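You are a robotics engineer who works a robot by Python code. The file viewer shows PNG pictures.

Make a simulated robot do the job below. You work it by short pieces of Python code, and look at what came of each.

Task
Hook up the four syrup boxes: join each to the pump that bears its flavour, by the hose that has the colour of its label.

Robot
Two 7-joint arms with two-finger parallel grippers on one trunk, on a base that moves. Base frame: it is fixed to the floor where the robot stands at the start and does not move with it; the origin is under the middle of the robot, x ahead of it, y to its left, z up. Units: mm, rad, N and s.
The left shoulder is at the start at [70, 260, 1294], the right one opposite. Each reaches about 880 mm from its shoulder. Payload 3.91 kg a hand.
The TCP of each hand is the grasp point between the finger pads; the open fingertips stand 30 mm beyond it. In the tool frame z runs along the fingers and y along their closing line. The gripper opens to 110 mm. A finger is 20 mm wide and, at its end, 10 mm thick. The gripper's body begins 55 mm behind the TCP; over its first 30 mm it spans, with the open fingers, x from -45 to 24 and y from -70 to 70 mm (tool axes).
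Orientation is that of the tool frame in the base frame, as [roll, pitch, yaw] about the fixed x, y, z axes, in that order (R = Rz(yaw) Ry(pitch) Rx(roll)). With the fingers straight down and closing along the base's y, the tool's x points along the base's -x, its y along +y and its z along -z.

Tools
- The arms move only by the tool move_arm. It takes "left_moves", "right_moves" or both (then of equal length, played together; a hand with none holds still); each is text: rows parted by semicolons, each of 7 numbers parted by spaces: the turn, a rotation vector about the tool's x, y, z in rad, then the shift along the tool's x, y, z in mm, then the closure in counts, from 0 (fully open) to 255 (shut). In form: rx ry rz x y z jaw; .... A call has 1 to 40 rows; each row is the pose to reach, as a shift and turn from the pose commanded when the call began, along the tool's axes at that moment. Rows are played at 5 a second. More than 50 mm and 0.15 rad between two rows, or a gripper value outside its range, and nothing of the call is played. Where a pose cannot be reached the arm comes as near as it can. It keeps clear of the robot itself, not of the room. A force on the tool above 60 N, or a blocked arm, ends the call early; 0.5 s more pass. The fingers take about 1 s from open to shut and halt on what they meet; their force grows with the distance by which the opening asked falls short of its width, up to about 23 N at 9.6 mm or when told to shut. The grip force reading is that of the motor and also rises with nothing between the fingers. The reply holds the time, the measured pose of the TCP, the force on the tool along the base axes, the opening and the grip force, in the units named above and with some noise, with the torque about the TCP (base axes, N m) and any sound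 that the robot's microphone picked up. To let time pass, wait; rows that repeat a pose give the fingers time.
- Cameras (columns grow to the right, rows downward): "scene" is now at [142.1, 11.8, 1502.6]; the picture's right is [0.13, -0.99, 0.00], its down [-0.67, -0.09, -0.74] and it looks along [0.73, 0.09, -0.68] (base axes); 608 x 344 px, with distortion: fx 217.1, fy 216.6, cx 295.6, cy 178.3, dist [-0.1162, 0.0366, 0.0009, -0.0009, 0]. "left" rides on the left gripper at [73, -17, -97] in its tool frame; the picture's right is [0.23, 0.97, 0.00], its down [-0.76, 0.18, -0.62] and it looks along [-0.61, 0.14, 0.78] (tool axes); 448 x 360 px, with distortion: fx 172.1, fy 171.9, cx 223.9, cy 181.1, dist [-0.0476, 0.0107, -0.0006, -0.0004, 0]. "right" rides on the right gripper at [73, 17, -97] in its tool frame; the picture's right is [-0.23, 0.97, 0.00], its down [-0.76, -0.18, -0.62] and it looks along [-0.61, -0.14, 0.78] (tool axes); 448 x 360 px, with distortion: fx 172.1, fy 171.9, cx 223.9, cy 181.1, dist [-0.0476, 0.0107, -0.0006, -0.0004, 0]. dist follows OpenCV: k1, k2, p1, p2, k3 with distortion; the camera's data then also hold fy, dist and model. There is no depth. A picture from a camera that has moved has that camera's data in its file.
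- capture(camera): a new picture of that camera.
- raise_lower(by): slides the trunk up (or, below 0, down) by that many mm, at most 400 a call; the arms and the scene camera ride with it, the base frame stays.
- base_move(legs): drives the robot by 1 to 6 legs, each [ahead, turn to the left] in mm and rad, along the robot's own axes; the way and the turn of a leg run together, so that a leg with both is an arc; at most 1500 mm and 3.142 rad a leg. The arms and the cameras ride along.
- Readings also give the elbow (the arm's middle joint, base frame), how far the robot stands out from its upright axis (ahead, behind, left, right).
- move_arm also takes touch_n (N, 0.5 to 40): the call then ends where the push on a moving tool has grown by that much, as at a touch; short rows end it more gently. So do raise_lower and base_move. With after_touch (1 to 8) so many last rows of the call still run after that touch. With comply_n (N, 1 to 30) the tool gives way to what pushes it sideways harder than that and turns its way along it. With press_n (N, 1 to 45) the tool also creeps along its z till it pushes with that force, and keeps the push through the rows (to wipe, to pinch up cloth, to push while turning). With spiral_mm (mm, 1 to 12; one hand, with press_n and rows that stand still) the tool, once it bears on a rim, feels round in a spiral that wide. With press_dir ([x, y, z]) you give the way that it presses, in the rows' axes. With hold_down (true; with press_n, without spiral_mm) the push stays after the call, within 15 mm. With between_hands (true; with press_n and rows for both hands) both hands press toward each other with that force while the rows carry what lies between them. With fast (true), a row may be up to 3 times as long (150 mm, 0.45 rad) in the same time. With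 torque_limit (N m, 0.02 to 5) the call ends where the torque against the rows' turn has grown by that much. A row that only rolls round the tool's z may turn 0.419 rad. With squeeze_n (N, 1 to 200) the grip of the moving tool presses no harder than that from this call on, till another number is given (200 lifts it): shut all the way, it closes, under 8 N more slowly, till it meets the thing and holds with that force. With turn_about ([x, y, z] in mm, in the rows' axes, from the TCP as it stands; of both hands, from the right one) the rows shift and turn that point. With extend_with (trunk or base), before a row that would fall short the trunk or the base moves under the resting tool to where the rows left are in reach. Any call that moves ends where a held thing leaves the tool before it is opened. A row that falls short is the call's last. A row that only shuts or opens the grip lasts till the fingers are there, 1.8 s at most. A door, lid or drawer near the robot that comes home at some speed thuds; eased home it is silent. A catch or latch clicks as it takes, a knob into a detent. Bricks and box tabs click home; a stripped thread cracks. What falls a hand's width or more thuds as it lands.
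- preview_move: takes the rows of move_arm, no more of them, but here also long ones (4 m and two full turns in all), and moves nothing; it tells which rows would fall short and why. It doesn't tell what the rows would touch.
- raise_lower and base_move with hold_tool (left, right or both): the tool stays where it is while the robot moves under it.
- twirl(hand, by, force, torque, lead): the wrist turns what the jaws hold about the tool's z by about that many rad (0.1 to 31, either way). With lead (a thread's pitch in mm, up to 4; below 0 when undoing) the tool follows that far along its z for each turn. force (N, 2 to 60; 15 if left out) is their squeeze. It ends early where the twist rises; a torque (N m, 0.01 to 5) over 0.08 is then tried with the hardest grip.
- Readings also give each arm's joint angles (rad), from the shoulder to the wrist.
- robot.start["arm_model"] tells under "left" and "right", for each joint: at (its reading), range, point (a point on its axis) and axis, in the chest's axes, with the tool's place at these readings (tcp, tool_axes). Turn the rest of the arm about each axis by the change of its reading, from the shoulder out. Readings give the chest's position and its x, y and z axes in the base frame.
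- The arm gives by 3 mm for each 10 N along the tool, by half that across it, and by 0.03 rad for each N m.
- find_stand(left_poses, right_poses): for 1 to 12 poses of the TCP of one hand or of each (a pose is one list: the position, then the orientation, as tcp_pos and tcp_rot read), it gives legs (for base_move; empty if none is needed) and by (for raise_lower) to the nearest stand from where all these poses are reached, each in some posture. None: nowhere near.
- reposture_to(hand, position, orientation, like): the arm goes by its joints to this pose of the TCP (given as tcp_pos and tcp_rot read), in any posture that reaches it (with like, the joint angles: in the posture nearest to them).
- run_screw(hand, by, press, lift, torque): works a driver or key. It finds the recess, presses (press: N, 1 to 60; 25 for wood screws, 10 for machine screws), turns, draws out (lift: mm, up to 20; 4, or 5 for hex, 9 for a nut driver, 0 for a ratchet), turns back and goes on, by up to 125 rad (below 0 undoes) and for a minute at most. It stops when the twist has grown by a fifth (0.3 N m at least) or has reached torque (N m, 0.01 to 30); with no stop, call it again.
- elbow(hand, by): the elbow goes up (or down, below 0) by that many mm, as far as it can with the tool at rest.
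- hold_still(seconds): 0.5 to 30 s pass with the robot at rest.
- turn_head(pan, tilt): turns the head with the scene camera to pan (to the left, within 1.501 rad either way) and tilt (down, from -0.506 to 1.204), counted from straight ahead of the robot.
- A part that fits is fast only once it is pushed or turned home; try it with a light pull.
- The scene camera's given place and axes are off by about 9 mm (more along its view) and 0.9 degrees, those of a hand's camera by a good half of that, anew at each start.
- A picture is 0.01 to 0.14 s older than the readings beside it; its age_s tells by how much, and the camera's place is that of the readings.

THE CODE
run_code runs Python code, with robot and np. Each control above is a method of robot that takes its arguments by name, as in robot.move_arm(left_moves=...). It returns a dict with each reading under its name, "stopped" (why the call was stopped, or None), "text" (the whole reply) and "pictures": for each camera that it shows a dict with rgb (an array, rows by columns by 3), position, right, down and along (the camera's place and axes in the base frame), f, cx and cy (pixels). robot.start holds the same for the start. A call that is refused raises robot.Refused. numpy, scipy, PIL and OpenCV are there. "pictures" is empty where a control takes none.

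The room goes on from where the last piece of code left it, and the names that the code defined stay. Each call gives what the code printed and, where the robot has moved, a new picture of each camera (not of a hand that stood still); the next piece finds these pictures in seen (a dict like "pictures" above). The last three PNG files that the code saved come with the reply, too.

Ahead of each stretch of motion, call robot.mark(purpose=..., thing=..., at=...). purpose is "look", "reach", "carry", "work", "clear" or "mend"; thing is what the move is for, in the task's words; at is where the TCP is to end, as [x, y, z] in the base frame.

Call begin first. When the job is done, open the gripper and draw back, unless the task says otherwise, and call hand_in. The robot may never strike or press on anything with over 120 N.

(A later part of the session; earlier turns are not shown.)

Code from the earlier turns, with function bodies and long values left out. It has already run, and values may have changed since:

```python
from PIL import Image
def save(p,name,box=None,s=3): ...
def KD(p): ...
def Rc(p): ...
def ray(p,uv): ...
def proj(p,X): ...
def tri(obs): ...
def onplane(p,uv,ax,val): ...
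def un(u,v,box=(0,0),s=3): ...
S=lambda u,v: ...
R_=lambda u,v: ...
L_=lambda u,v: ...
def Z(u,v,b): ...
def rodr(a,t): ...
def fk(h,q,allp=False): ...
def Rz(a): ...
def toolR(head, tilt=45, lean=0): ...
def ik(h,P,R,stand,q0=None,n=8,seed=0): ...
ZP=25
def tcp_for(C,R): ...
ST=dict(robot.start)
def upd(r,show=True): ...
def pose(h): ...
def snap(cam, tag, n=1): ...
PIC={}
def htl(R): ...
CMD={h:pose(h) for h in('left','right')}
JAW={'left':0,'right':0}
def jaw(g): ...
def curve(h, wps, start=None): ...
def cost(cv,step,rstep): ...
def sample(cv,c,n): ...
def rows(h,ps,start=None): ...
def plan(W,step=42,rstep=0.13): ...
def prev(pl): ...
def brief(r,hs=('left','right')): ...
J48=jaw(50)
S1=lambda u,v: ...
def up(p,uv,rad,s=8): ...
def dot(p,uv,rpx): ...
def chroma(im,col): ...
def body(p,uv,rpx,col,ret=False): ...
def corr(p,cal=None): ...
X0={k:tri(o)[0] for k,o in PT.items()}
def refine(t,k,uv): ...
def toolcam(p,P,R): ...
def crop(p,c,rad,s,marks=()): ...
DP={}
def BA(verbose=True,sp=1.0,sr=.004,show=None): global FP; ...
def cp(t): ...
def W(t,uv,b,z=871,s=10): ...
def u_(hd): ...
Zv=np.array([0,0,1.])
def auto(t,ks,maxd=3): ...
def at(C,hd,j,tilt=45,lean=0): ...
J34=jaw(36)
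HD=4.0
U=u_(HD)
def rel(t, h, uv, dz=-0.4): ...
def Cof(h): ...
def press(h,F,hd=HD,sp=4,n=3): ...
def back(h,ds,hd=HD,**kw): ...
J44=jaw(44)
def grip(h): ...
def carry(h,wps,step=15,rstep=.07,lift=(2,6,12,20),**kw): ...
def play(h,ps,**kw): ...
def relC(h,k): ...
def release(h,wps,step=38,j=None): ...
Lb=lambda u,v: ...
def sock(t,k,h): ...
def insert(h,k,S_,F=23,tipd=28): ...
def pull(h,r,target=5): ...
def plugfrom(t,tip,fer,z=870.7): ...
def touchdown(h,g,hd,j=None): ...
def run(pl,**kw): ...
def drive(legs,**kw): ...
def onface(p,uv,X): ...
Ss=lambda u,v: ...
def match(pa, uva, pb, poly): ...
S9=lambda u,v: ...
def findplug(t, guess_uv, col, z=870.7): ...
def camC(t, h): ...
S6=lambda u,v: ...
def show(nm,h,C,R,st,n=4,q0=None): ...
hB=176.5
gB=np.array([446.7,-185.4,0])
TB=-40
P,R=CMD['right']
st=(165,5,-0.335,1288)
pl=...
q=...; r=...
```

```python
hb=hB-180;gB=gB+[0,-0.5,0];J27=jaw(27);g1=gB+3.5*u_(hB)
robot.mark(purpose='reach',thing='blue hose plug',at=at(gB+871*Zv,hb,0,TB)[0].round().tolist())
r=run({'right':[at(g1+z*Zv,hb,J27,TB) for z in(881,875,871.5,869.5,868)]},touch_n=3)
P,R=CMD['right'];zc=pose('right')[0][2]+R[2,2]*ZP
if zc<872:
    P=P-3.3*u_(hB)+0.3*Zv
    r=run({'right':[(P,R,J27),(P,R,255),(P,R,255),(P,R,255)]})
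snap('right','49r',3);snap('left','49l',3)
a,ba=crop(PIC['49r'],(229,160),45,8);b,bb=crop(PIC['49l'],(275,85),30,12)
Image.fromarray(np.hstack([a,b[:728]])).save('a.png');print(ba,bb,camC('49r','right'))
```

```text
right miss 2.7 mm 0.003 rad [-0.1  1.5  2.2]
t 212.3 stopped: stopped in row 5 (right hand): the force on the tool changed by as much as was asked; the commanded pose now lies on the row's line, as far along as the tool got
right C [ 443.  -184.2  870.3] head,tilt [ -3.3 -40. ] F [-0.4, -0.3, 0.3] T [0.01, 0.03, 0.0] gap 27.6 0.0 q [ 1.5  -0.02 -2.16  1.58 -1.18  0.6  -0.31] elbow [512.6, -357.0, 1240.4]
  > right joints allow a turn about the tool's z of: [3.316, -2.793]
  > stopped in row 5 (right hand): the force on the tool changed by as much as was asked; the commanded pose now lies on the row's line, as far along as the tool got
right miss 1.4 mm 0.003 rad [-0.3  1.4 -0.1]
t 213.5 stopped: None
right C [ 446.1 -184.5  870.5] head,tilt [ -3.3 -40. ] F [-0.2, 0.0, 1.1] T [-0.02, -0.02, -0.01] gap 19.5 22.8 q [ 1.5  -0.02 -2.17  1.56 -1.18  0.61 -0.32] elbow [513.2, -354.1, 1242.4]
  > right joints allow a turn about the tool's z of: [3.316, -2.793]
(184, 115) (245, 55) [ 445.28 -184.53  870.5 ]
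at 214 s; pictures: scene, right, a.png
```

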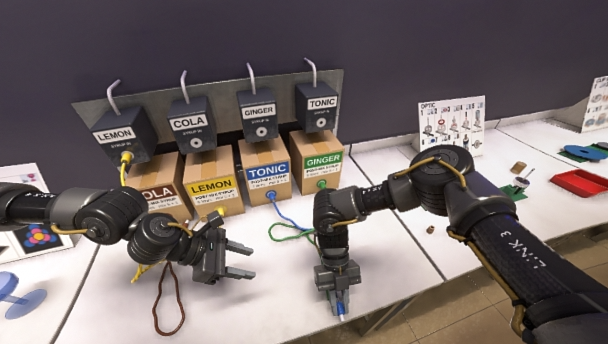

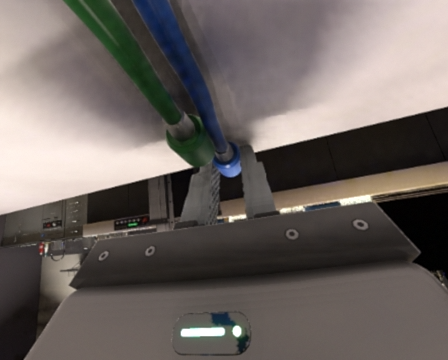

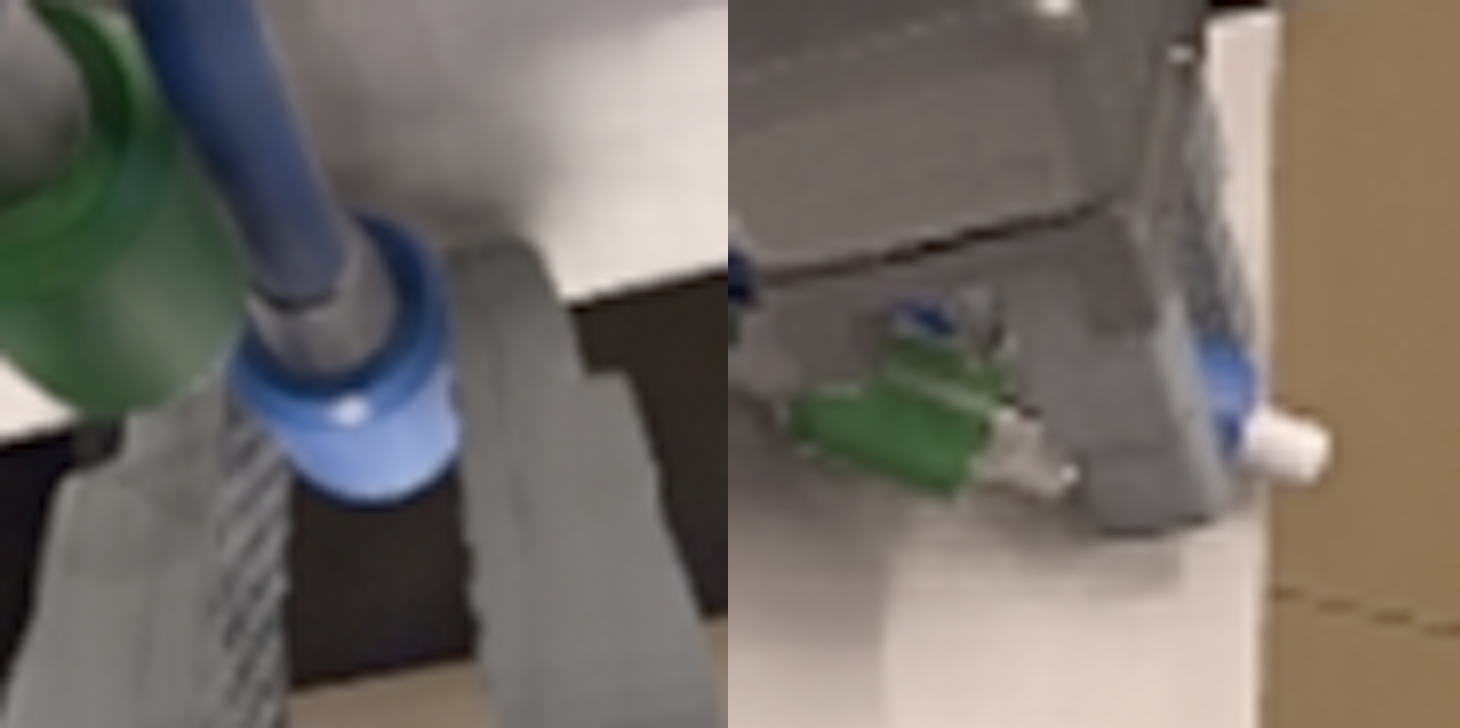

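```python
P,R=CMD['right']
ps=[(P+z*Zv+[0,-z*.25,0],R,255) for z in(2,6,12,20)]
cv=curve('right',[((458,-212,925),-8,TB,255),((500,-275,1000),-30,TB,255),((575,-325,1090),-66,TB,255)],start=ps[-1][:2]);c=cost(cv,15,.07);ps+=sample(cv,c,int(np.ceil(c[-1]+1.3)))
r=prev({'right':ps})
if 'every row' in r['text']:
    robot.mark(purpose='carry',thing='blue hose to TONIC pump',at=ps[-1][0].round().tolist())
    r=play('right',ps)
snap('right','50r',2);a,ba=crop(PIC['49r'],(229,160),45,8);b,bb=crop(PIC['50r'],(229,160),45,8);Image.fromarray(np.hstack([a,b])).save('a.png')
save(snap('left','50l',3),'b.png',(0,0,448,200),3)
save(snap('scene','50s',3),'c.png',(200,100,440,344),4)
```

```text
25 rows; every row is in reach
right miss 1.5 mm 0.003 rad [0.1 1.2 0.9]
t 219.1 stopped: None
right C [ 575.  -323.8 1091. ] head,tilt [-66.1 -40.2] F [-0.1, 1.2, -1.9] T [0.11, 0.05, 0.12] gap 19.4 23.3 q [ 1.81  0.56 -1.89  1.49 -1.23  0.91  0.26] elbow [398.0, -534.6, 1360.9]
  > right joints allow a turn about the tool's z of: [2.793, -3.665]
at 221 s; pictures: scene, right, a.png, b.png, c.png
```

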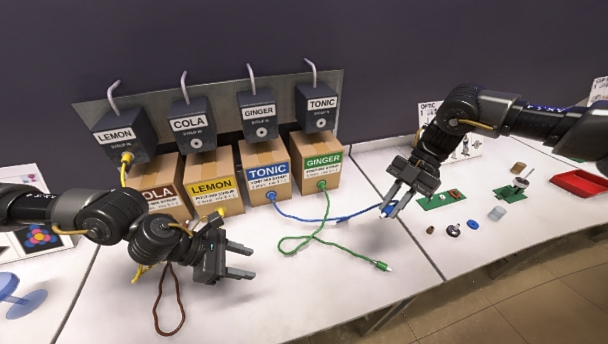

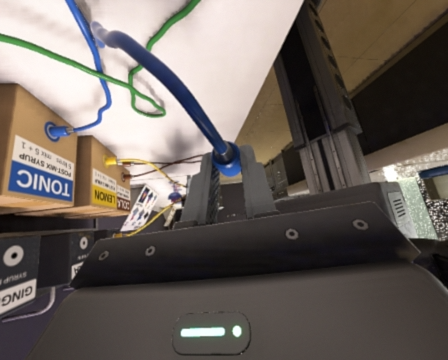

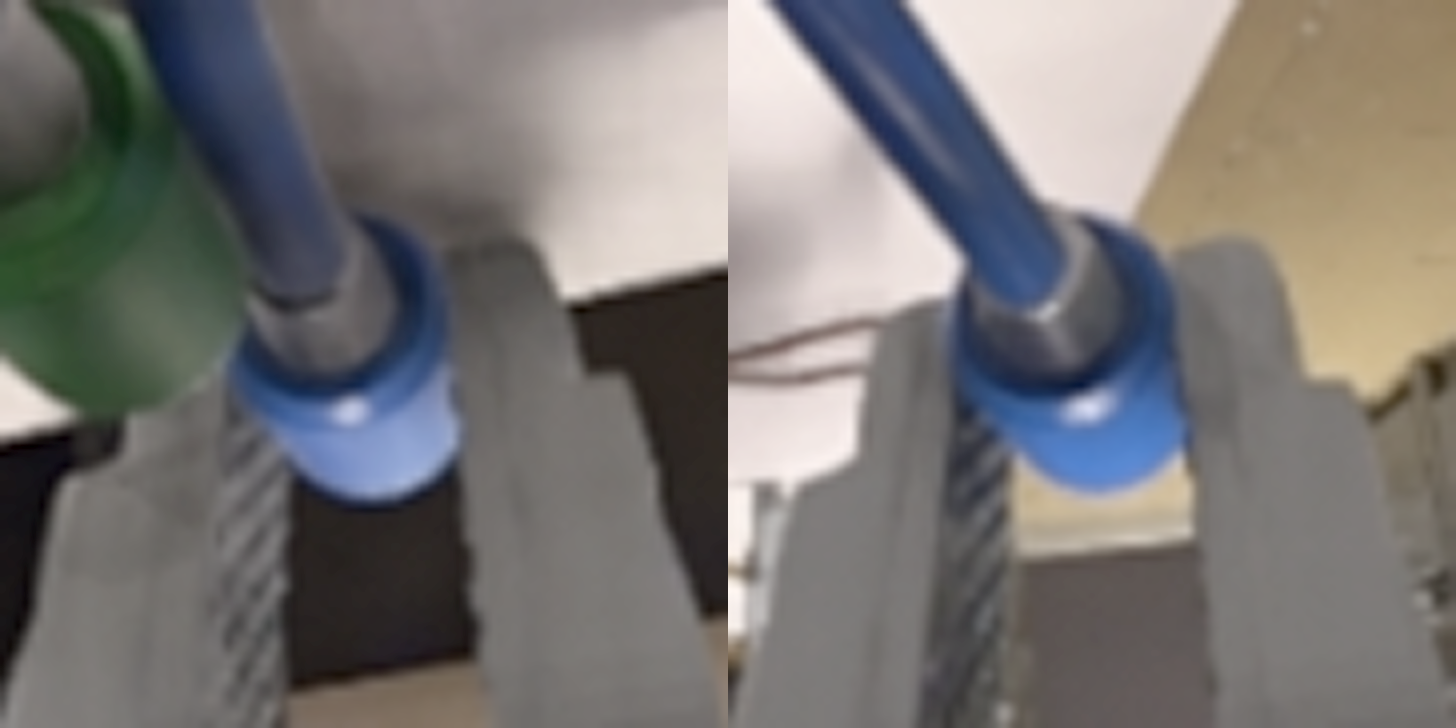

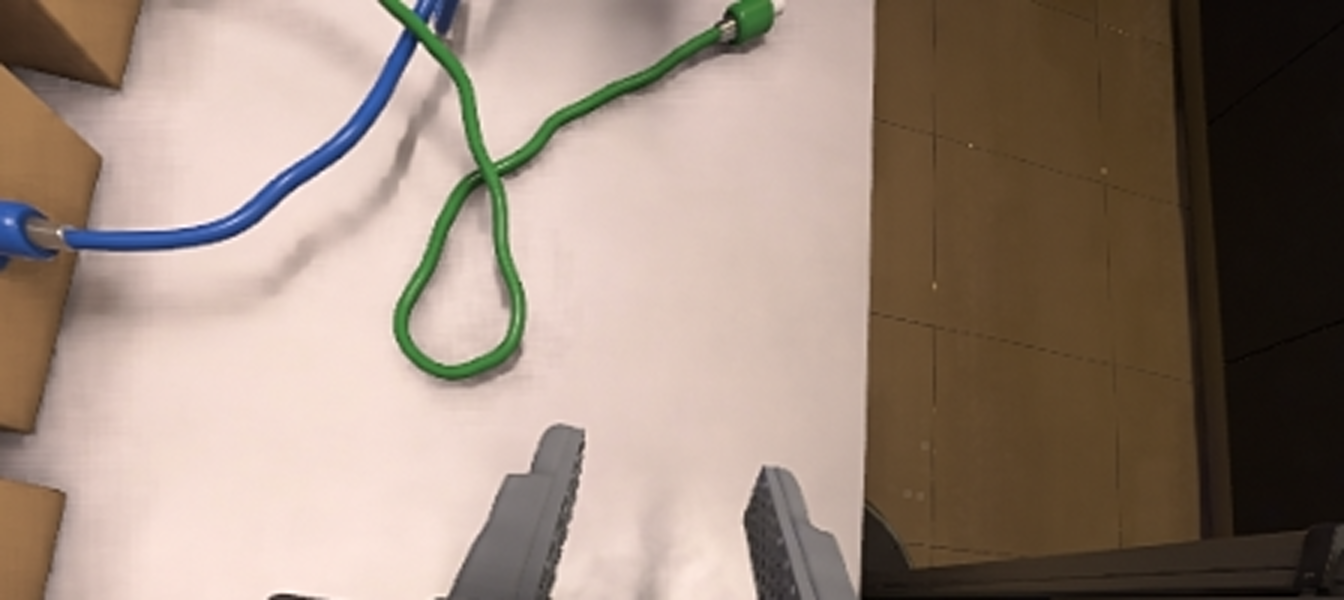

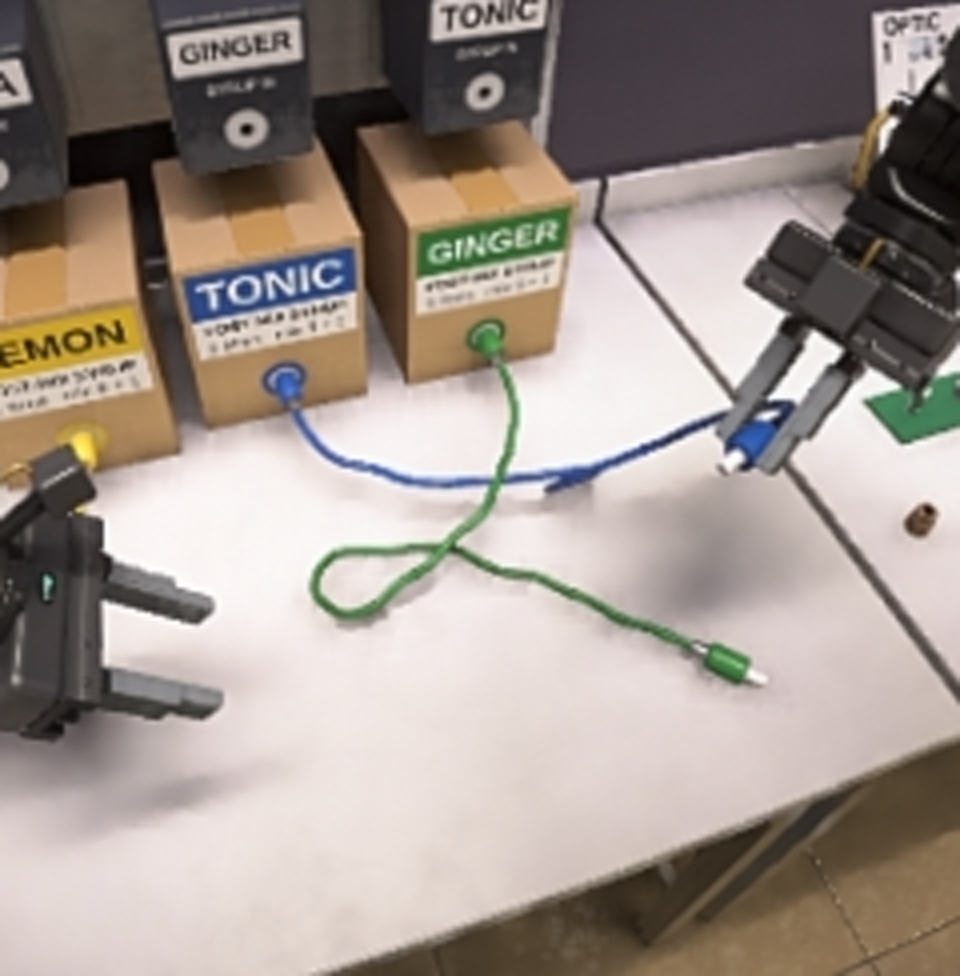

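```python
gG,hG=plugfrom('50s',un(766,682,(200,100),4),un(697,648,(200,100),4))
st=(165,5,-0.335,1288)
show('green F','left',gG+871*Zv,toolR(hG,45),st,q0=[1.48,-.2,-2.23,1.2,-.68,.78,-2.5])
show('green F','right',gG+871*Zv,toolR(hG,45),st,q0=[1.5,0,-2.15,1.6,-1.1,.6,2.0])
show('green F','right',gG+871*Zv,toolR(hG,45),st,n=6)
show('pG F','right',X0['pG']-10*U,toolR(4,45),st,n=4)
for bh in(-0.5,-0.65): show('green F','left',gG+871*Zv,toolR(hG,45),(165,5,bh,1288),q0=[1.48,-.2,-2.23,1.2,-.68,.78,-2.5]);show('pG F','left',X0['pG']-10*U,toolR(4,45),(165,5,bh,1288),q0=[2.09,.29,-2.25,1.64,-1.23,-.3,.26])
```

```text
tip [ 511.3  -373.03  870.7 ] ferrule [ 549.8 -334.9  870.7] len 54.191864295904296 head -135.27199945805148 grasp [ 529.7  -354.81    0.  ]
green F left -0.335 err 0.0 margin 0.18 [ 1.28 -0.22 -1.91  0.93 -0.62  0.49 -2.28] [ 605.    8. 1176.]
green F right -0.335 err 0.1 margin 0.00 [ 1.53 -0.22 -2.57  1.2  -1.42  0.52  1.7 ] [ 522. -290. 1249.]
green F right -0.335 err 70.0 margin 0.00 [ 0.89 -0.34 -1.16  0.03  1.43 -2.01 -1.97] [ 459. -212. 1080.]
pG F right -0.335 err 0.0 margin 0.08 [ 1.53 -0.32 -1.07  0.71 -1.04 -0.77 -1.39] [ 524. -240. 1290.]
green F left -0.5 err 0.0 margin 0.44 [ 1.26  0.04 -1.78  1.2  -0.65  0.3  -2.25] [ 659.   15. 1164.]
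pG F left -0.5 err 0.0 margin 0.23 [ 2.12  0.31 -2.27  1.67 -1.23 -0.29  0.28] [ 680.  126. 1463.]
green F left -0.65 err 0.0 margin 0.67 [ 1.21  0.27 -1.7   1.4  -0.65  0.17 -2.21] [ 697.   14. 1154.]
pG F left -0.65 err 0.0 margin 0.19 [ 2.2   0.49 -2.37  1.85 -1.28 -0.32  0.39] [ 705.  120. 1474.]
at 221 s; pictures: none, as the robot has not moved
```

```python
pl=plan({'left':[((562,-170,955),-110,45,J48),(gG+[16,32,908],-130,45,J48),(gG-7*u_(hG)+893*Zv,hG,45,J48)],'right':[((590,-335,1135),-71,TB,255)]},step=34,rstep=.11)
r=prev(pl)
if 'every row' in r['text']:
    robot.mark(purpose='reach',thing='green hose plug',at=at(gG+871*Zv,hG,0)[0].round().tolist())
    r=run(pl)
snap('left','51l',3);a,ba=crop(PIC['51l'],(222,160),55,7);Image.fromarray(a).save('a.png');print(ba)
```

```text
13 rows; every row is in reach
left miss 2.7 mm 0.001 rad [ 1.   2.5 -0.1]
right miss 3.1 mm 0.006 rad [-1.5  2.1 -1.7]
t 228.2 stopped: None
left C [ 535.6 -347.3  892.9] head,tilt [-135.3   45. ] F [-0.1, 0.0, 0.8] T [0.0, 0.03, -0.02] gap 49.9 0.1 q [ 1.36 -0.18 -1.95  1.04 -0.56  0.5  -2.18] elbow [623.1, 17.8, 1198.2]
right C [ 588.3 -333.  1133.3] head,tilt [-70.8 -39.9] F [0.5, 1.4, -1.3] T [0.18, 0.05, 0.07] gap 19.4 22.4 q [ 1.93  0.56 -1.95  1.46 -1.19  0.99  0.35] elbow [386.8, -532.6, 1394.0]
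  > left joints allow a turn about the tool's z of: [1.396, -5.411]
  > right joints allow a turn about the tool's z of: [2.793, -3.84]
(167, 105)
at 229 s; pictures: scene, right, left, a.png
```

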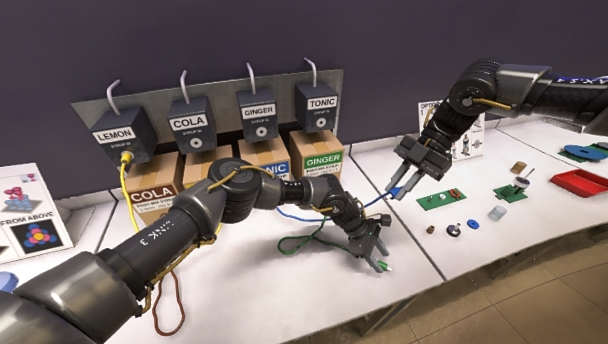

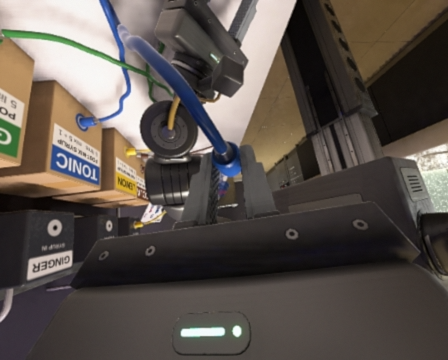

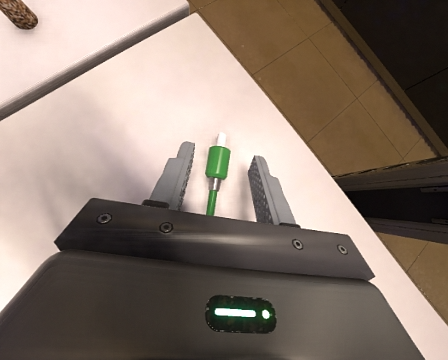

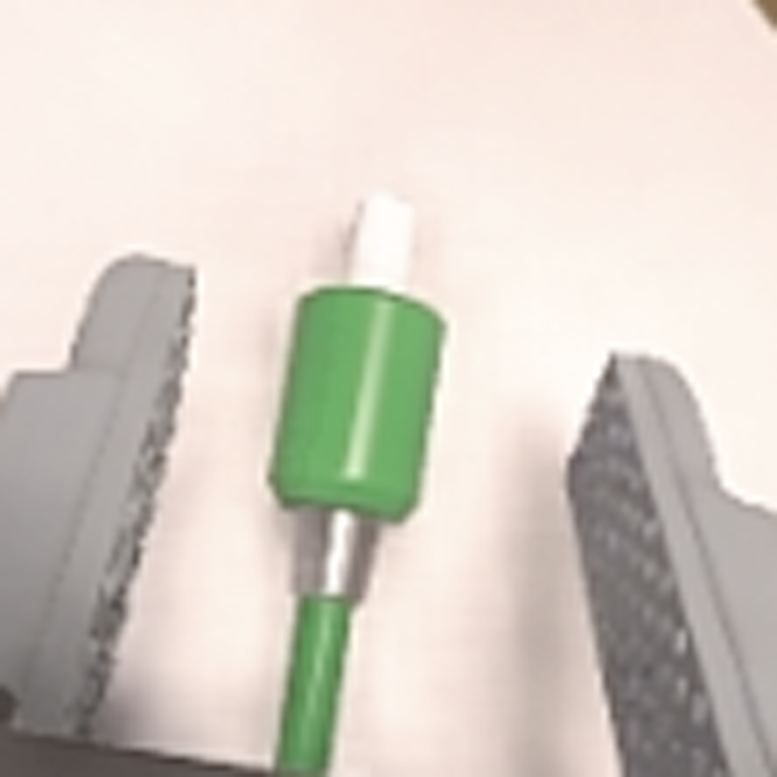

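```python
g,hd=plugfrom('51l',un(388,196,ba,7),un(326,598,ba,7));off=(camC('51l','left')-Cof('left'))*[1,1,0];print('cam-cmd',off)
g=g-0.7*off
robot.mark(purpose='reach',thing='green hose plug',at=at(g+871*Zv,hd,0)[0].round().tolist())
r=run({'left':[at(g+z*Zv,hd,J34) for z in(884,876,872,869.8,868)]},touch_n=3)
snap('left','52l',2);a,ba=crop(PIC['52l'],(222,160),45,8);Image.fromarray(a).save('a.png');print(ba)
```

```text
tip [ 510.89 -375.2   870.7 ] ferrule [ 552.37 -333.55  870.7 ] len 58.781034789008366 head -134.8833526568445 grasp [ 530.78 -355.22    0.  ]
cam-cmd [-0.79  0.83  0.  ]
left miss 3.7 mm 0.005 rad [-0.5 -1.2  3.4]
t 231.1 stopped: stopped in row 5 (left hand): the force on the tool changed by as much as was asked; the commanded pose now lies on the row's line, as far along as the tool got
left C [ 530.8 -357.1  871.5] head,tilt [-134.8   45.3] F [-0.1, 0.9, 0.3] T [-0.03, 0.0, -0.03] gap 35.5 0.1 q [ 1.31 -0.23 -1.98  0.95 -0.53  0.52 -2.2 ] elbow [606.2, 9.6, 1180.7]
  > left joints allow a turn about the tool's z of: [1.396, -4.189]
  > stopped in row 5 (left hand): the force on the tool changed by as much as was asked; the commanded pose now lies on the row's line, as far along as the tool got
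(177, 115)
at 231 s; pictures: scene, left, a.png
```

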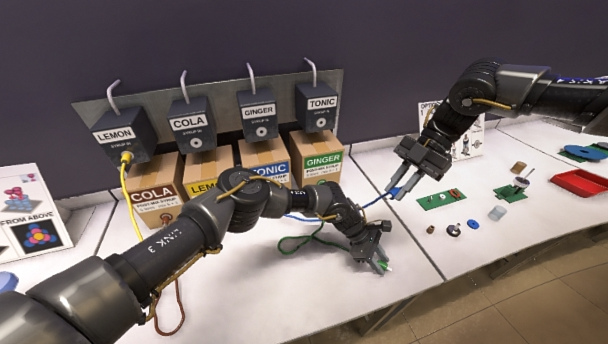

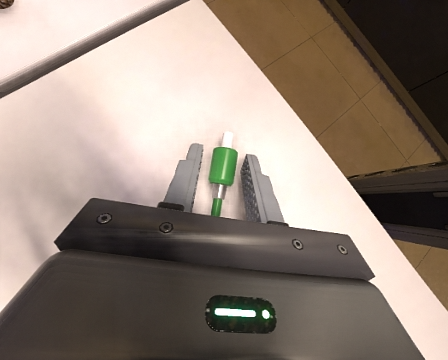

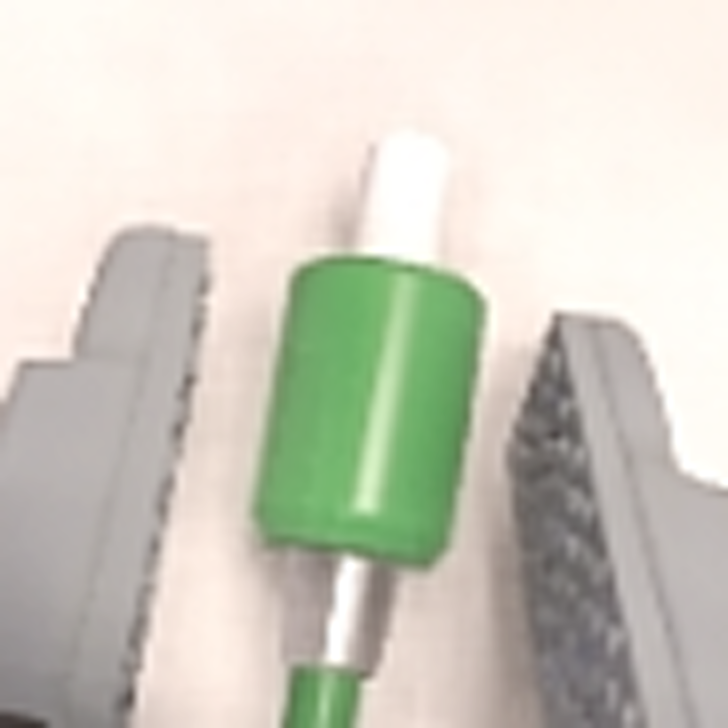

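```python
P,R=CMD['left'];P=P-0.7*u_(hd)
r=run({'left':[(P,R,255)]*3})
if 18<r['left_finger_gap']<22:
    snap('left','53l',2)
    preG=X0['pG']-70*U+2*Zv;preT=X0['pT']-70*U+2*Zv
    psl=carry('left',[((558,-295,930),-117,45,255),((620,-190,1010),-76,45,255),((720,-100,1105),-30,45,255),((800,-73,1146),-2,45,255),(preG,HD,45,255)],step=17,rstep=.085)
    cv=curve('right',[((680,-335,1150),-115,TB,255),((785,-285,1150),-160,TB,255),(preT,HD-180,TB,255)]);c=cost(cv,17,.085);n=len(psl);print(n,c[-1])
    k=8;psr=[(*CMD['right'],255)]*k+sample(cv,c,n-k)
    r=prev({'left':psl[:40],'right':psr[:40]})
    if 'every row' in r['text']:
        robot.mark(purpose='carry',thing='green hose to GINGER pump, blue hose to TONIC pump',at=psl[-1][0].round().tolist())
        m=n if n<=40 else n//2
        r=run({'left':psl[:m],'right':psr[:m]})
        if m<n and r['stopped'] is None: r=run({'left':psl[m:],'right':psr[m:]})
        snap('left','54l',3);snap('right','54r',3)
        a,ba=crop(PIC['54l'],(222,125),80,4);b,bb=crop(PIC['54r'],(229,165),40,8);print(ba,bb)
        Image.fromarray(np.hstack([a,b[:644]])).save('a.png')
```

```text
left miss 1.4 mm 0.005 rad [-0.6  1.2 -0.5]
t 235.9 stopped: None
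left C [ 531.2 -354.2  871. ] head,tilt [-134.8   45.3] F [-0.5, 0.1, 1.5] T [-0.03, 0.02, 0.02] gap 20.2 22.6 q [ 1.31 -0.22 -1.98  0.95 -0.53  0.52 -2.2 ] elbow [607.2, 7.1, 1183.0]
  > left joints allow a turn about the tool's z of: [1.396, -4.189]
37 22.62833294042024
37 rows; every row is in reach
left miss 2.4 mm 0.002 rad [-0.6  0.3 -2.3]
right miss 3.5 mm 0.001 rad [-2.3  2.4 -1. ]
t 244.9 stopped: None
left C [ 843.5  -69.  1147. ] head,tilt [ 4.  44.9] F [0.1, -0.3, -1.7] T [-0.03, -0.1, 0.01] gap 19.9 23.5 q [ 2.1   0.08 -2.15  1.67 -1.29 -0.26  0.37] elbow [634.4, 123.7, 1463.6]
right C [ 854.7 -266.7 1148.3] head,tilt [-176.  -40.] F [0.1, -0.2, -0.6] T [0.07, -0.05, 0.0] gap 19.5 22.6 q [ 1.75  0.19 -1.58  1.23 -1.08 -0.26  2.17] elbow [481.3, -423.5, 1353.4]
  > left joints allow a turn about the tool's z of: [3.491, -2.618]
  > right joints allow a turn about the tool's z of: [1.222, -5.76]
(142, 45) (189, 125)
at 246 s; pictures: scene, right, left, a.png
```

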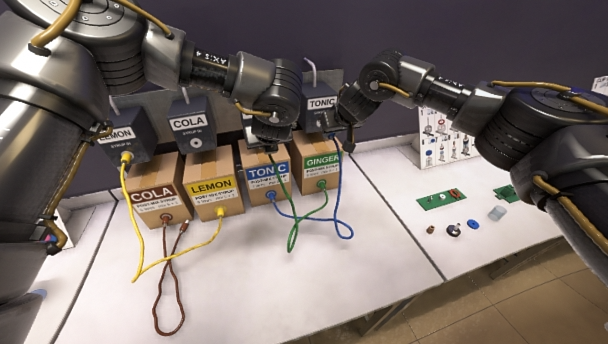

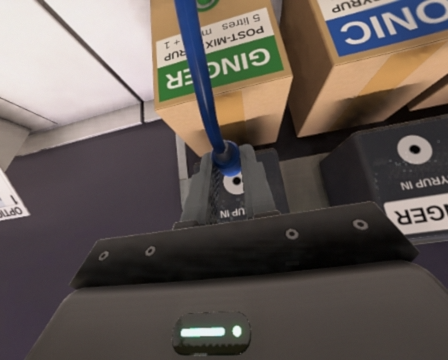

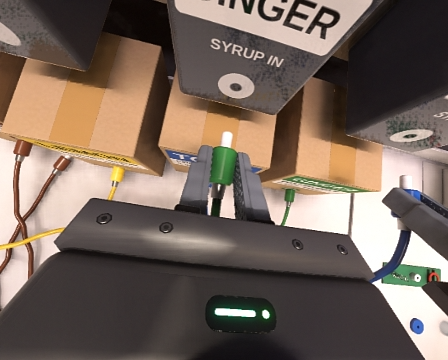

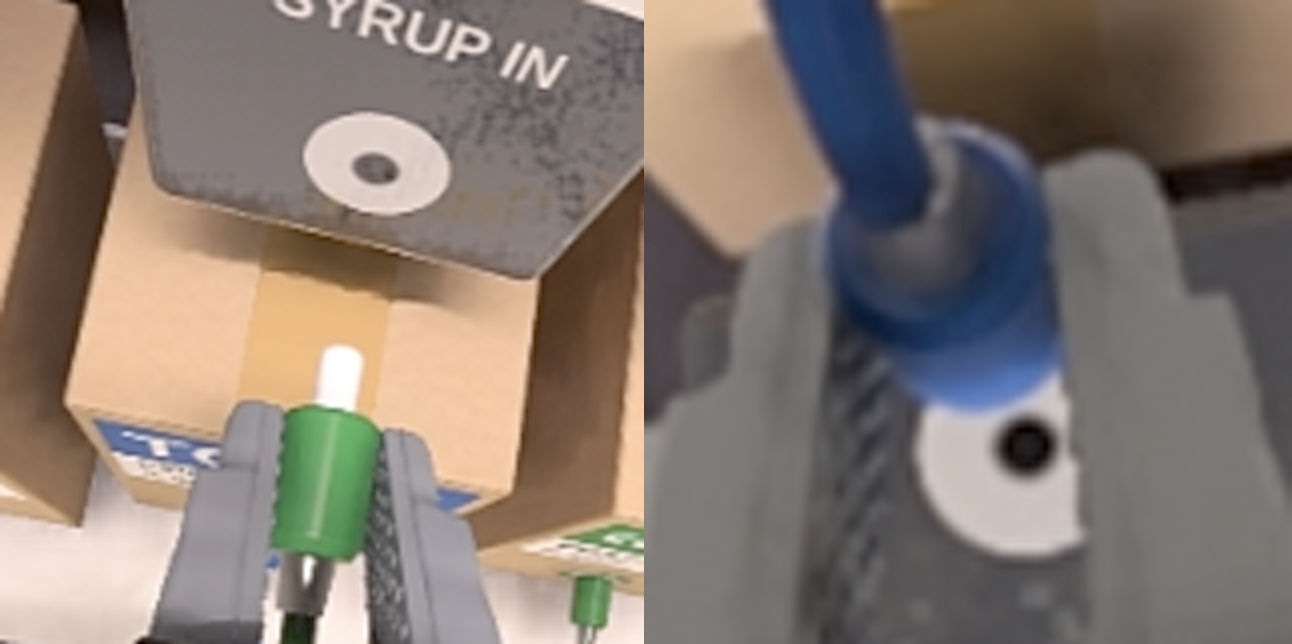

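```python
auto('54l',['pG','pT'],5);auto('54r',['pG','pT'],5)
BA(False,show=['pL','pC','pG','pT']);print(DP['54l'],DP['54r'])
print('green tip',rel('54l','left',un(345,348,ba,4)),'ferrule end',rel('54l','left',un(299,613,ba,4)))
for h,t in(('left','54l'),('right','54r')): print(h,'cam C',camC(t,h),'cmd',Cof(h))
q=cp('54l');Cr=camC('54r','right')
c,bc=crop(PIC['54l'],(408,185),25,14,[(proj(q,Cr+d*U-0.2*Zv),(255,0,0)) for d in(-29,-17,11,26)])
q=cp('54r');d_,bd=crop(PIC['54r'],(229,165),25,14,[(proj(q,Cr+d*U-0.2*Zv),(255,0,0)) for d in(-29,-17,11,26)]+[(proj(q,X0['pT']),(0,255,0))])
Image.fromarray(np.hstack([c,d_])).save('a.png')
```

```text
54l pG [234.55  86.36] [1.01 0.51] True
54l pT [406.6  134.65] [3.12 1.06] True
54r pG [415.29 148.02] [-0.89  0.82] True
54r pT [236.74 179.48] [-0.39  0.87] True
scene [ 9.84 -0.89  6.17] [0.1  0.36 1.09]
left [ 1.22  0.28 -3.84] [ 0.28 -0.15  0.48]
right [-1.49 -0.44  0.62] [ 0.28 -0.83 -0.26]
pC [ 900.6  134.7 1148.4] [1.4 0.7 1.1]
pG [ 913.1  -64.6 1148.3] [1.2 0.6 1.1]
pL [ 888.4  334.  1148.3] [1.1 0.7 1.1]
pT [ 925.5 -264.1 1148.5] [1.5 0.8 1. ]
cost 57.40936094419215 finger [ 9.33 29.6   0.72]
[-0.16 -0.42  0.62  0.   -0.   -0.  ] [ 0.16 -0.1  -0.45  0.    0.    0.  ]
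green tip [27.13 -0.58 -0.4 ] ferrule end [-31.63   0.19  -0.4 ]
left cam C [ 842.5   -69.34 1147.9 ] cmd [ 844.15  -69.31 1149.3 ]
right cam C [ 855.51 -267.58 1146.54] cmd [ 857.02 -269.08 1149.3 ]
at 246 s; pictures: a.png
```

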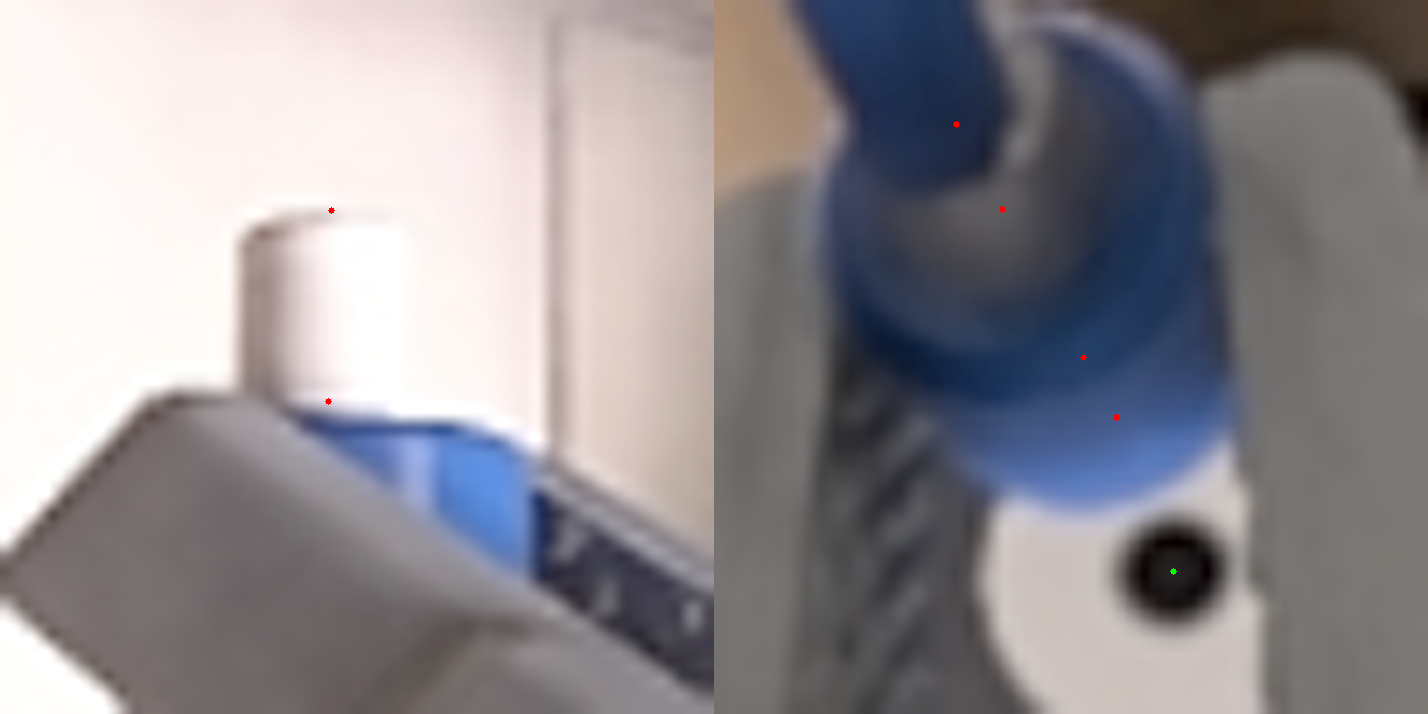

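```python
def insert2(h,k,t,tipd,dz=1.0,dl=0.,F=23):
    P,R=CMD[h];off=camC(t,h)-Cof(h);off=off-U*(off@U)
    S_=X0[k]+dz*Zv+dl*u_(HD+90)-0.7*off
    d0=(S_-Cof(h))@U;ds=[d0-(d0-tipd-3)*f for f in(.25,.6,.87,1)]
    run({h:[(S_-d*U-R[:,2]*ZP,R,255) for d in ds]});relC(h,k)
    r=press(h,F);relC(h,k);return r
robot.mark(purpose='work',thing='blue hose plug into TONIC pump',at=(X0['pT']-10*U-CMD['right'][1][:,2]*ZP).round().tolist())
r=insert2('right','pT','54r',26);okB='snap' in r['text']
if okB: r=pull('right',r);relC('right','pT')
snap('left','55l',2);snap('right','55r',2)
c,bc=crop(PIC['55l'],(408,145),30,12);d_,bd=crop(PIC['55r'],(229,165),30,12);Image.fromarray(np.hstack([c,d_])).save('a.png')
```

```text
right miss 2.2 mm 0.001 rad [-1.4  1.5 -0.7]
t 247.1 stopped: None
right C [ 895.2 -265.8 1150.6] head,tilt [-176.   -39.9] F [0.8, 0.7, -0.1] T [0.05, -0.05, -0.05] gap 19.5 23.3 q [ 1.75  0.07 -1.61  0.95 -1.03 -0.17  2.03] elbow [497.8, -381.7, 1353.6]
  > right joints allow a turn about the tool's z of: [3.665, -5.585]
C from socket [-30.31   0.48   2.17]
right miss 20.7 mm 0.081 rad [20.5  2.2  1.7]
t 253.7 stopped: stopped in row 3 (right hand): it sank and bears again, or is held from two sides; the commanded pose is now the measured one
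right C [ 915.6 -265.4 1151.8] head,tilt [-176.5  -35.4] F [-11.2, 0.1, 1.4] T [0.09, 0.01, 0.02] gap 19.4 23.2 q [ 1.76 -0.15 -1.68  0.45 -1.08  0.06  1.83] elbow [520.8, -302.5, 1353.8]
  > right joints allow a turn about the tool's z of: [1.745, -5.585]
  > the right tool went since the first touch: [16.1, -0.1, 0.8]
  > heard: snap
  > stopped in row 3 (right hand): it sank and bears again, or is held from two sides; the commanded pose is now the measured one
C from socket [-9.97 -0.54  3.36]
right miss 8.4 mm 0.019 rad [ 8.3  0.6 -0.5]
t 255.0 stopped: None
right C [ 915.5 -265.3 1151.6] head,tilt [-176.3  -36.5] F [7.7, 1.0, 3.1] T [0.0, -0.36, 0.02] gap 19.4 23.1 q [ 1.76 -0.08 -1.62  0.59 -1.08 -0.03  1.87] elbow [515.9, -327.1, 1355.9]
  > right joints allow a turn about the tool's z of: [3.665, -5.585]
pull 7.8
C from socket [-9.99 -0.48  3.14]
at 255 s; pictures: scene, right, a.png
```

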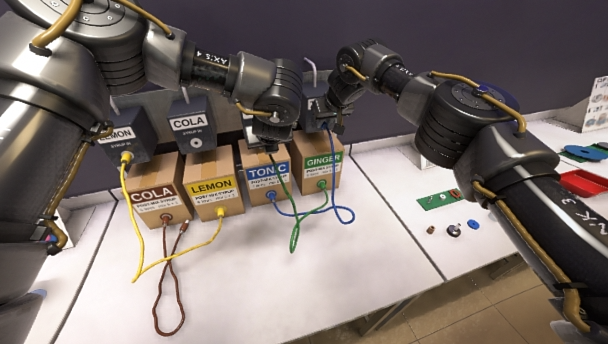

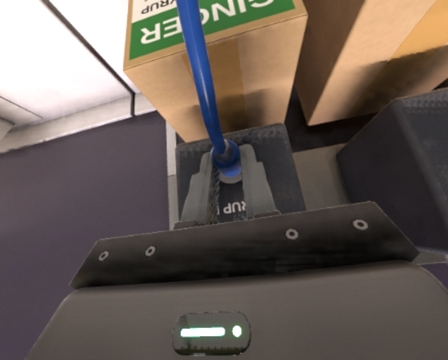

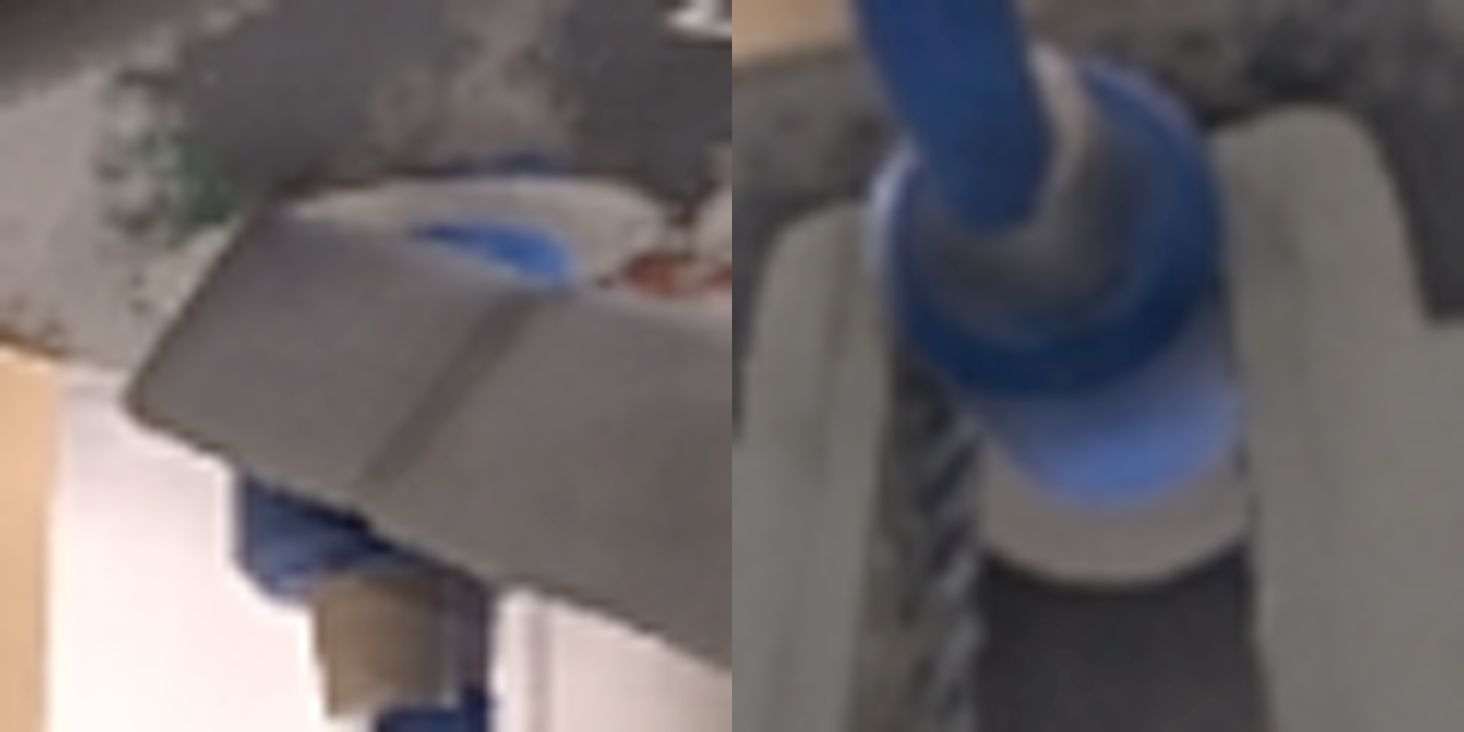

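```python
CMD['right']=(CMD['right'][0]-4*U,CMD['right'][1]);P,R=CMD['right'];C=Cof('right');JAW['right']=J44
ps=[(P+2*U,R,J44),(P+2*U,R,J44)]+plan({'right':[(C-30*U+42*Zv,-176,-38,J44),((700,-400,1235),-160,-35,J48)]},step=40)['right']
r=prev({'right':ps})
robot.mark(purpose='clear',thing='blue hose plug',at=ps[-1][0].round().tolist())
if 'every row' in r['text']: r=play('right',ps)
snap('left','56l',3)
robot.mark(purpose='work',thing='green hose plug into GINGER pump',at=at(X0['pG']-10*U,HD,0)[0].round().tolist())
r=insert2('left','pG','56l',27,dl=0.5);okG='snap' in r['text']
if okG: r=pull('left',r);relC('left','pG')
snap('left','57l',2);a,ba=crop(PIC['57l'],(222,155),45,8);Image.fromarray(a).save('a.png')
save(snap('scene','57s',3),'b.png',(90,130,280,344),5)
```

```text
11 rows; every row is in reach
right miss 3.1 mm 0.022 rad [ 2.2  1.9 -1. ]
t 258.1 stopped: None
right C [ 701.7 -398.1 1233.7] head,tilt [-160.1  -33.9] F [-0.2, 0.5, 1.0] T [0.01, -0.01, -0.02] gap 49.3 0.0 q [ 1.98  0.68 -1.59  1.64 -1.22  0.16  1.95] elbow [346.2, -557.8, 1412.0]
  > right joints allow a turn about the tool's z of: [1.047, -5.236]
left miss 2.8 mm 0.003 rad [-2.6  0.5 -0.9]
t 259.3 stopped: None
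left C [ 880.5  -66.  1150.4] head,tilt [ 4.  44.8] F [-0.7, -0.3, 0.5] T [-0.02, -0.06, -0.01] gap 19.8 23.2 q [ 2.07  0.1  -2.17  1.53 -1.23 -0.25  0.22] elbow [644.5, 127.9, 1453.7]
  > left joints allow a turn about the tool's z of: [3.316, -2.793]
C from socket [-32.63   0.92   2.04]
left miss 22.2 mm 0.082 rad [22.1  1.6  0.5]
t 265.4 stopped: stopped in row 3 (left hand): it sank and bears again, or is held from two sides; the commanded pose is now the measured one
left C [ 903.7  -65.  1150.4] head,tilt [ 3.6 40.3] F [-5.6, -0.1, 0.6] T [-0.03, -0.03, 0.03] gap 19.8 23.2 q [ 2.05  0.12 -2.16  1.38 -1.19 -0.14  0.06] elbow [648.1, 135.0, 1449.3]
  > left joints allow a turn about the tool's z of: [3.142, -2.967]
  > the left tool went since the first touch: [11.8, 0.8, 1.8]
  > heard: snap
  > stopped in row 3 (left hand): it sank and bears again, or is held from two sides; the commanded pose is now the measured one
C from socket [-9.35  0.28  2.12]
left miss 5.4 mm 0.011 rad [ 5.4  0.4 -0.4]
t 266.2 stopped: None
left C [ 903.7  -65.  1150.2] head,tilt [ 3.6 41. ] F [4.3, -1.3, 2.1] T [-0.05, -0.25, 0.01] gap 19.8 23.2 q [ 2.05  0.12 -2.16  1.4  -1.19 -0.16  0.08] elbow [647.3, 134.2, 1449.8]
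  > left joints allow a turn about the tool's z of: [3.142, -2.967]
pull 4.2
C from socket [-9.44  0.29  1.9 ]
at 266 s; pictures: scene, right, left, a.png, b.png
```

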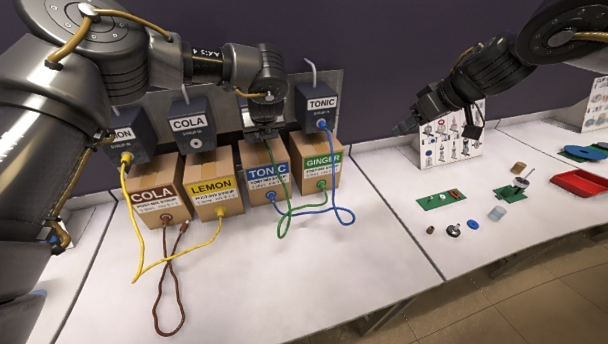

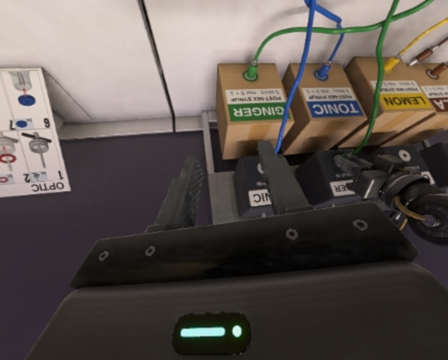

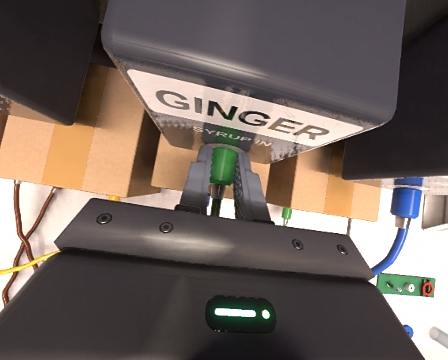

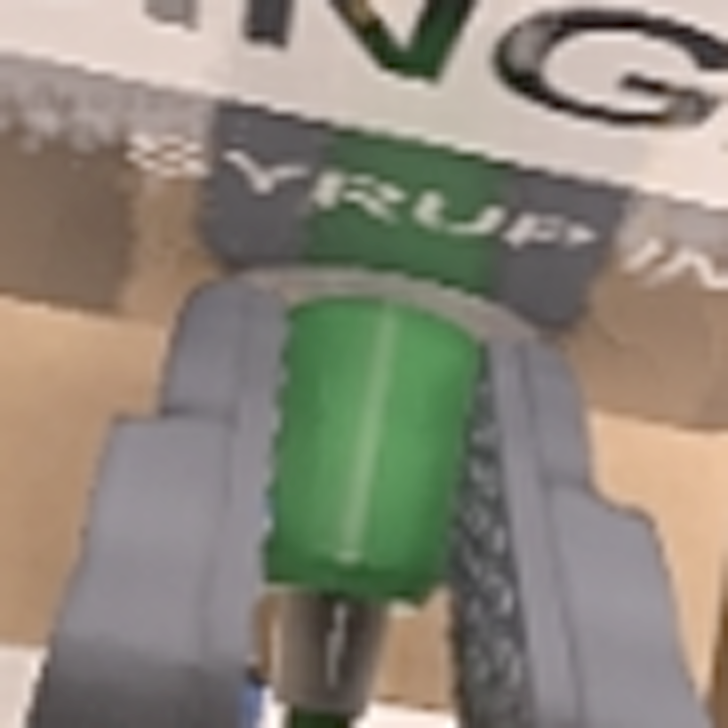

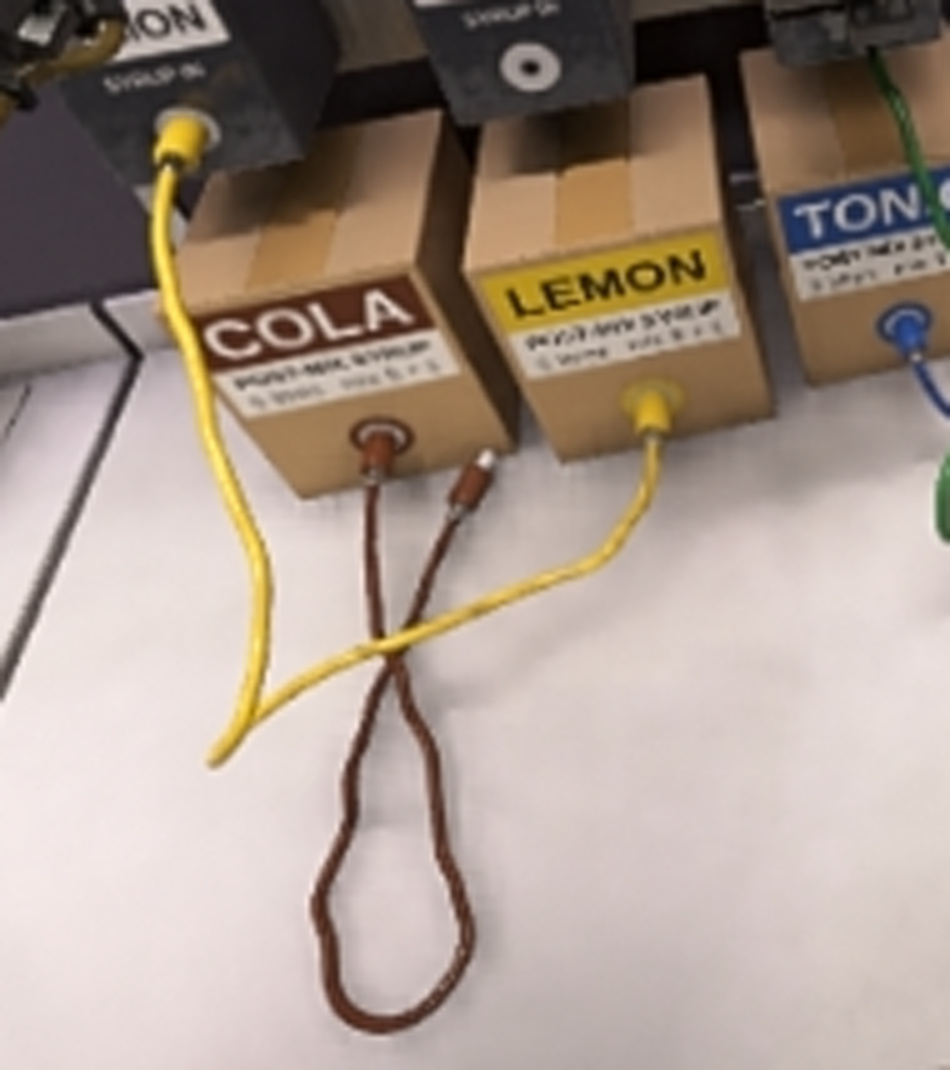

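```python
S7=lambda u,v:un(u,v,(90,130),5)
pa=corr(PIC['57s']);pb=corr(PIC['39s'])
pump39=[S9(*q) for q in((432,55),(410,90),(395,130),(375,210),(360,280),(352,335),(330,375),(295,412),(270,424),(254,418))]
box39=[S9(*q) for q in((254,418),(270,412),(310,408),(380,432),(460,452),(520,465),(570,445),(597,408))]
YP=[match(pa,S7(*q),pb,pump39) for q in((170,170),(160,230),(180,320),(210,450),(258,560),(262,660),(240,730))]
YB=[match(pa,S7(*q),pb,box39) for q in((270,715),(340,665),(420,630),(520,590),(600,558),(648,490))]
for x in YP: print('pump strand',x)
for x in YB: print('box strand',x)
gR,hR=plugfrom('57s',S7(491,452),S7(453,520))
print(findplug('57s',S7(470,486),'R'))
print('brown box strand',[onplane(pa,S7(*q),2,z).round().tolist() for q,z in(((372,490),908),((372,560),898),((380,635),880),((425,730),866))])
```

```text
pump strand (array([ 853.,  331., 1145.]), np.float64(0.0))
pump strand (array([ 812.,  328., 1135.]), np.float64(0.1))
pump strand (array([ 772.,  320., 1103.]), np.float64(0.1))
pump strand (array([ 695.,  291., 1082.]), np.float64(0.1))
pump strand (array([ 652.,  273., 1045.]), np.float64(0.1))
pump strand (array([ 614.,  276., 1014.]), np.float64(0.3))
pump strand (array([588., 288., 999.]), np.float64(0.1))
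box strand (array([643., 330., 912.]), np.float64(0.1))
box strand (array([ 602.,  235., 1017.]), np.float64(0.0))
box strand (array([ 599.,  186., 1041.]), np.float64(0.0))
box strand (array([644., 161., 992.]), np.float64(0.0))
box strand (array([709., 144., 914.]), np.float64(0.1))
box strand (array([763., 119., 904.]), np.float64(0.2))
tip [846.33 243.04 870.7 ] ferrule [790.97 262.53 870.7 ] len 58.68661945979032 head -19.388912756799847 grasp [819.78 252.39   0.  ]
(array([857.43, 270.17, 870.7 ]), array([180.77, 218.85]))
brown box strand [[798.0, 304.0, 908.0], [749.0, 299.0, 898.0], [704.0, 293.0, 880.0], [642.0, 261.0, 866.0]]
at 266 s; pictures: none, as the robot has not moved
```

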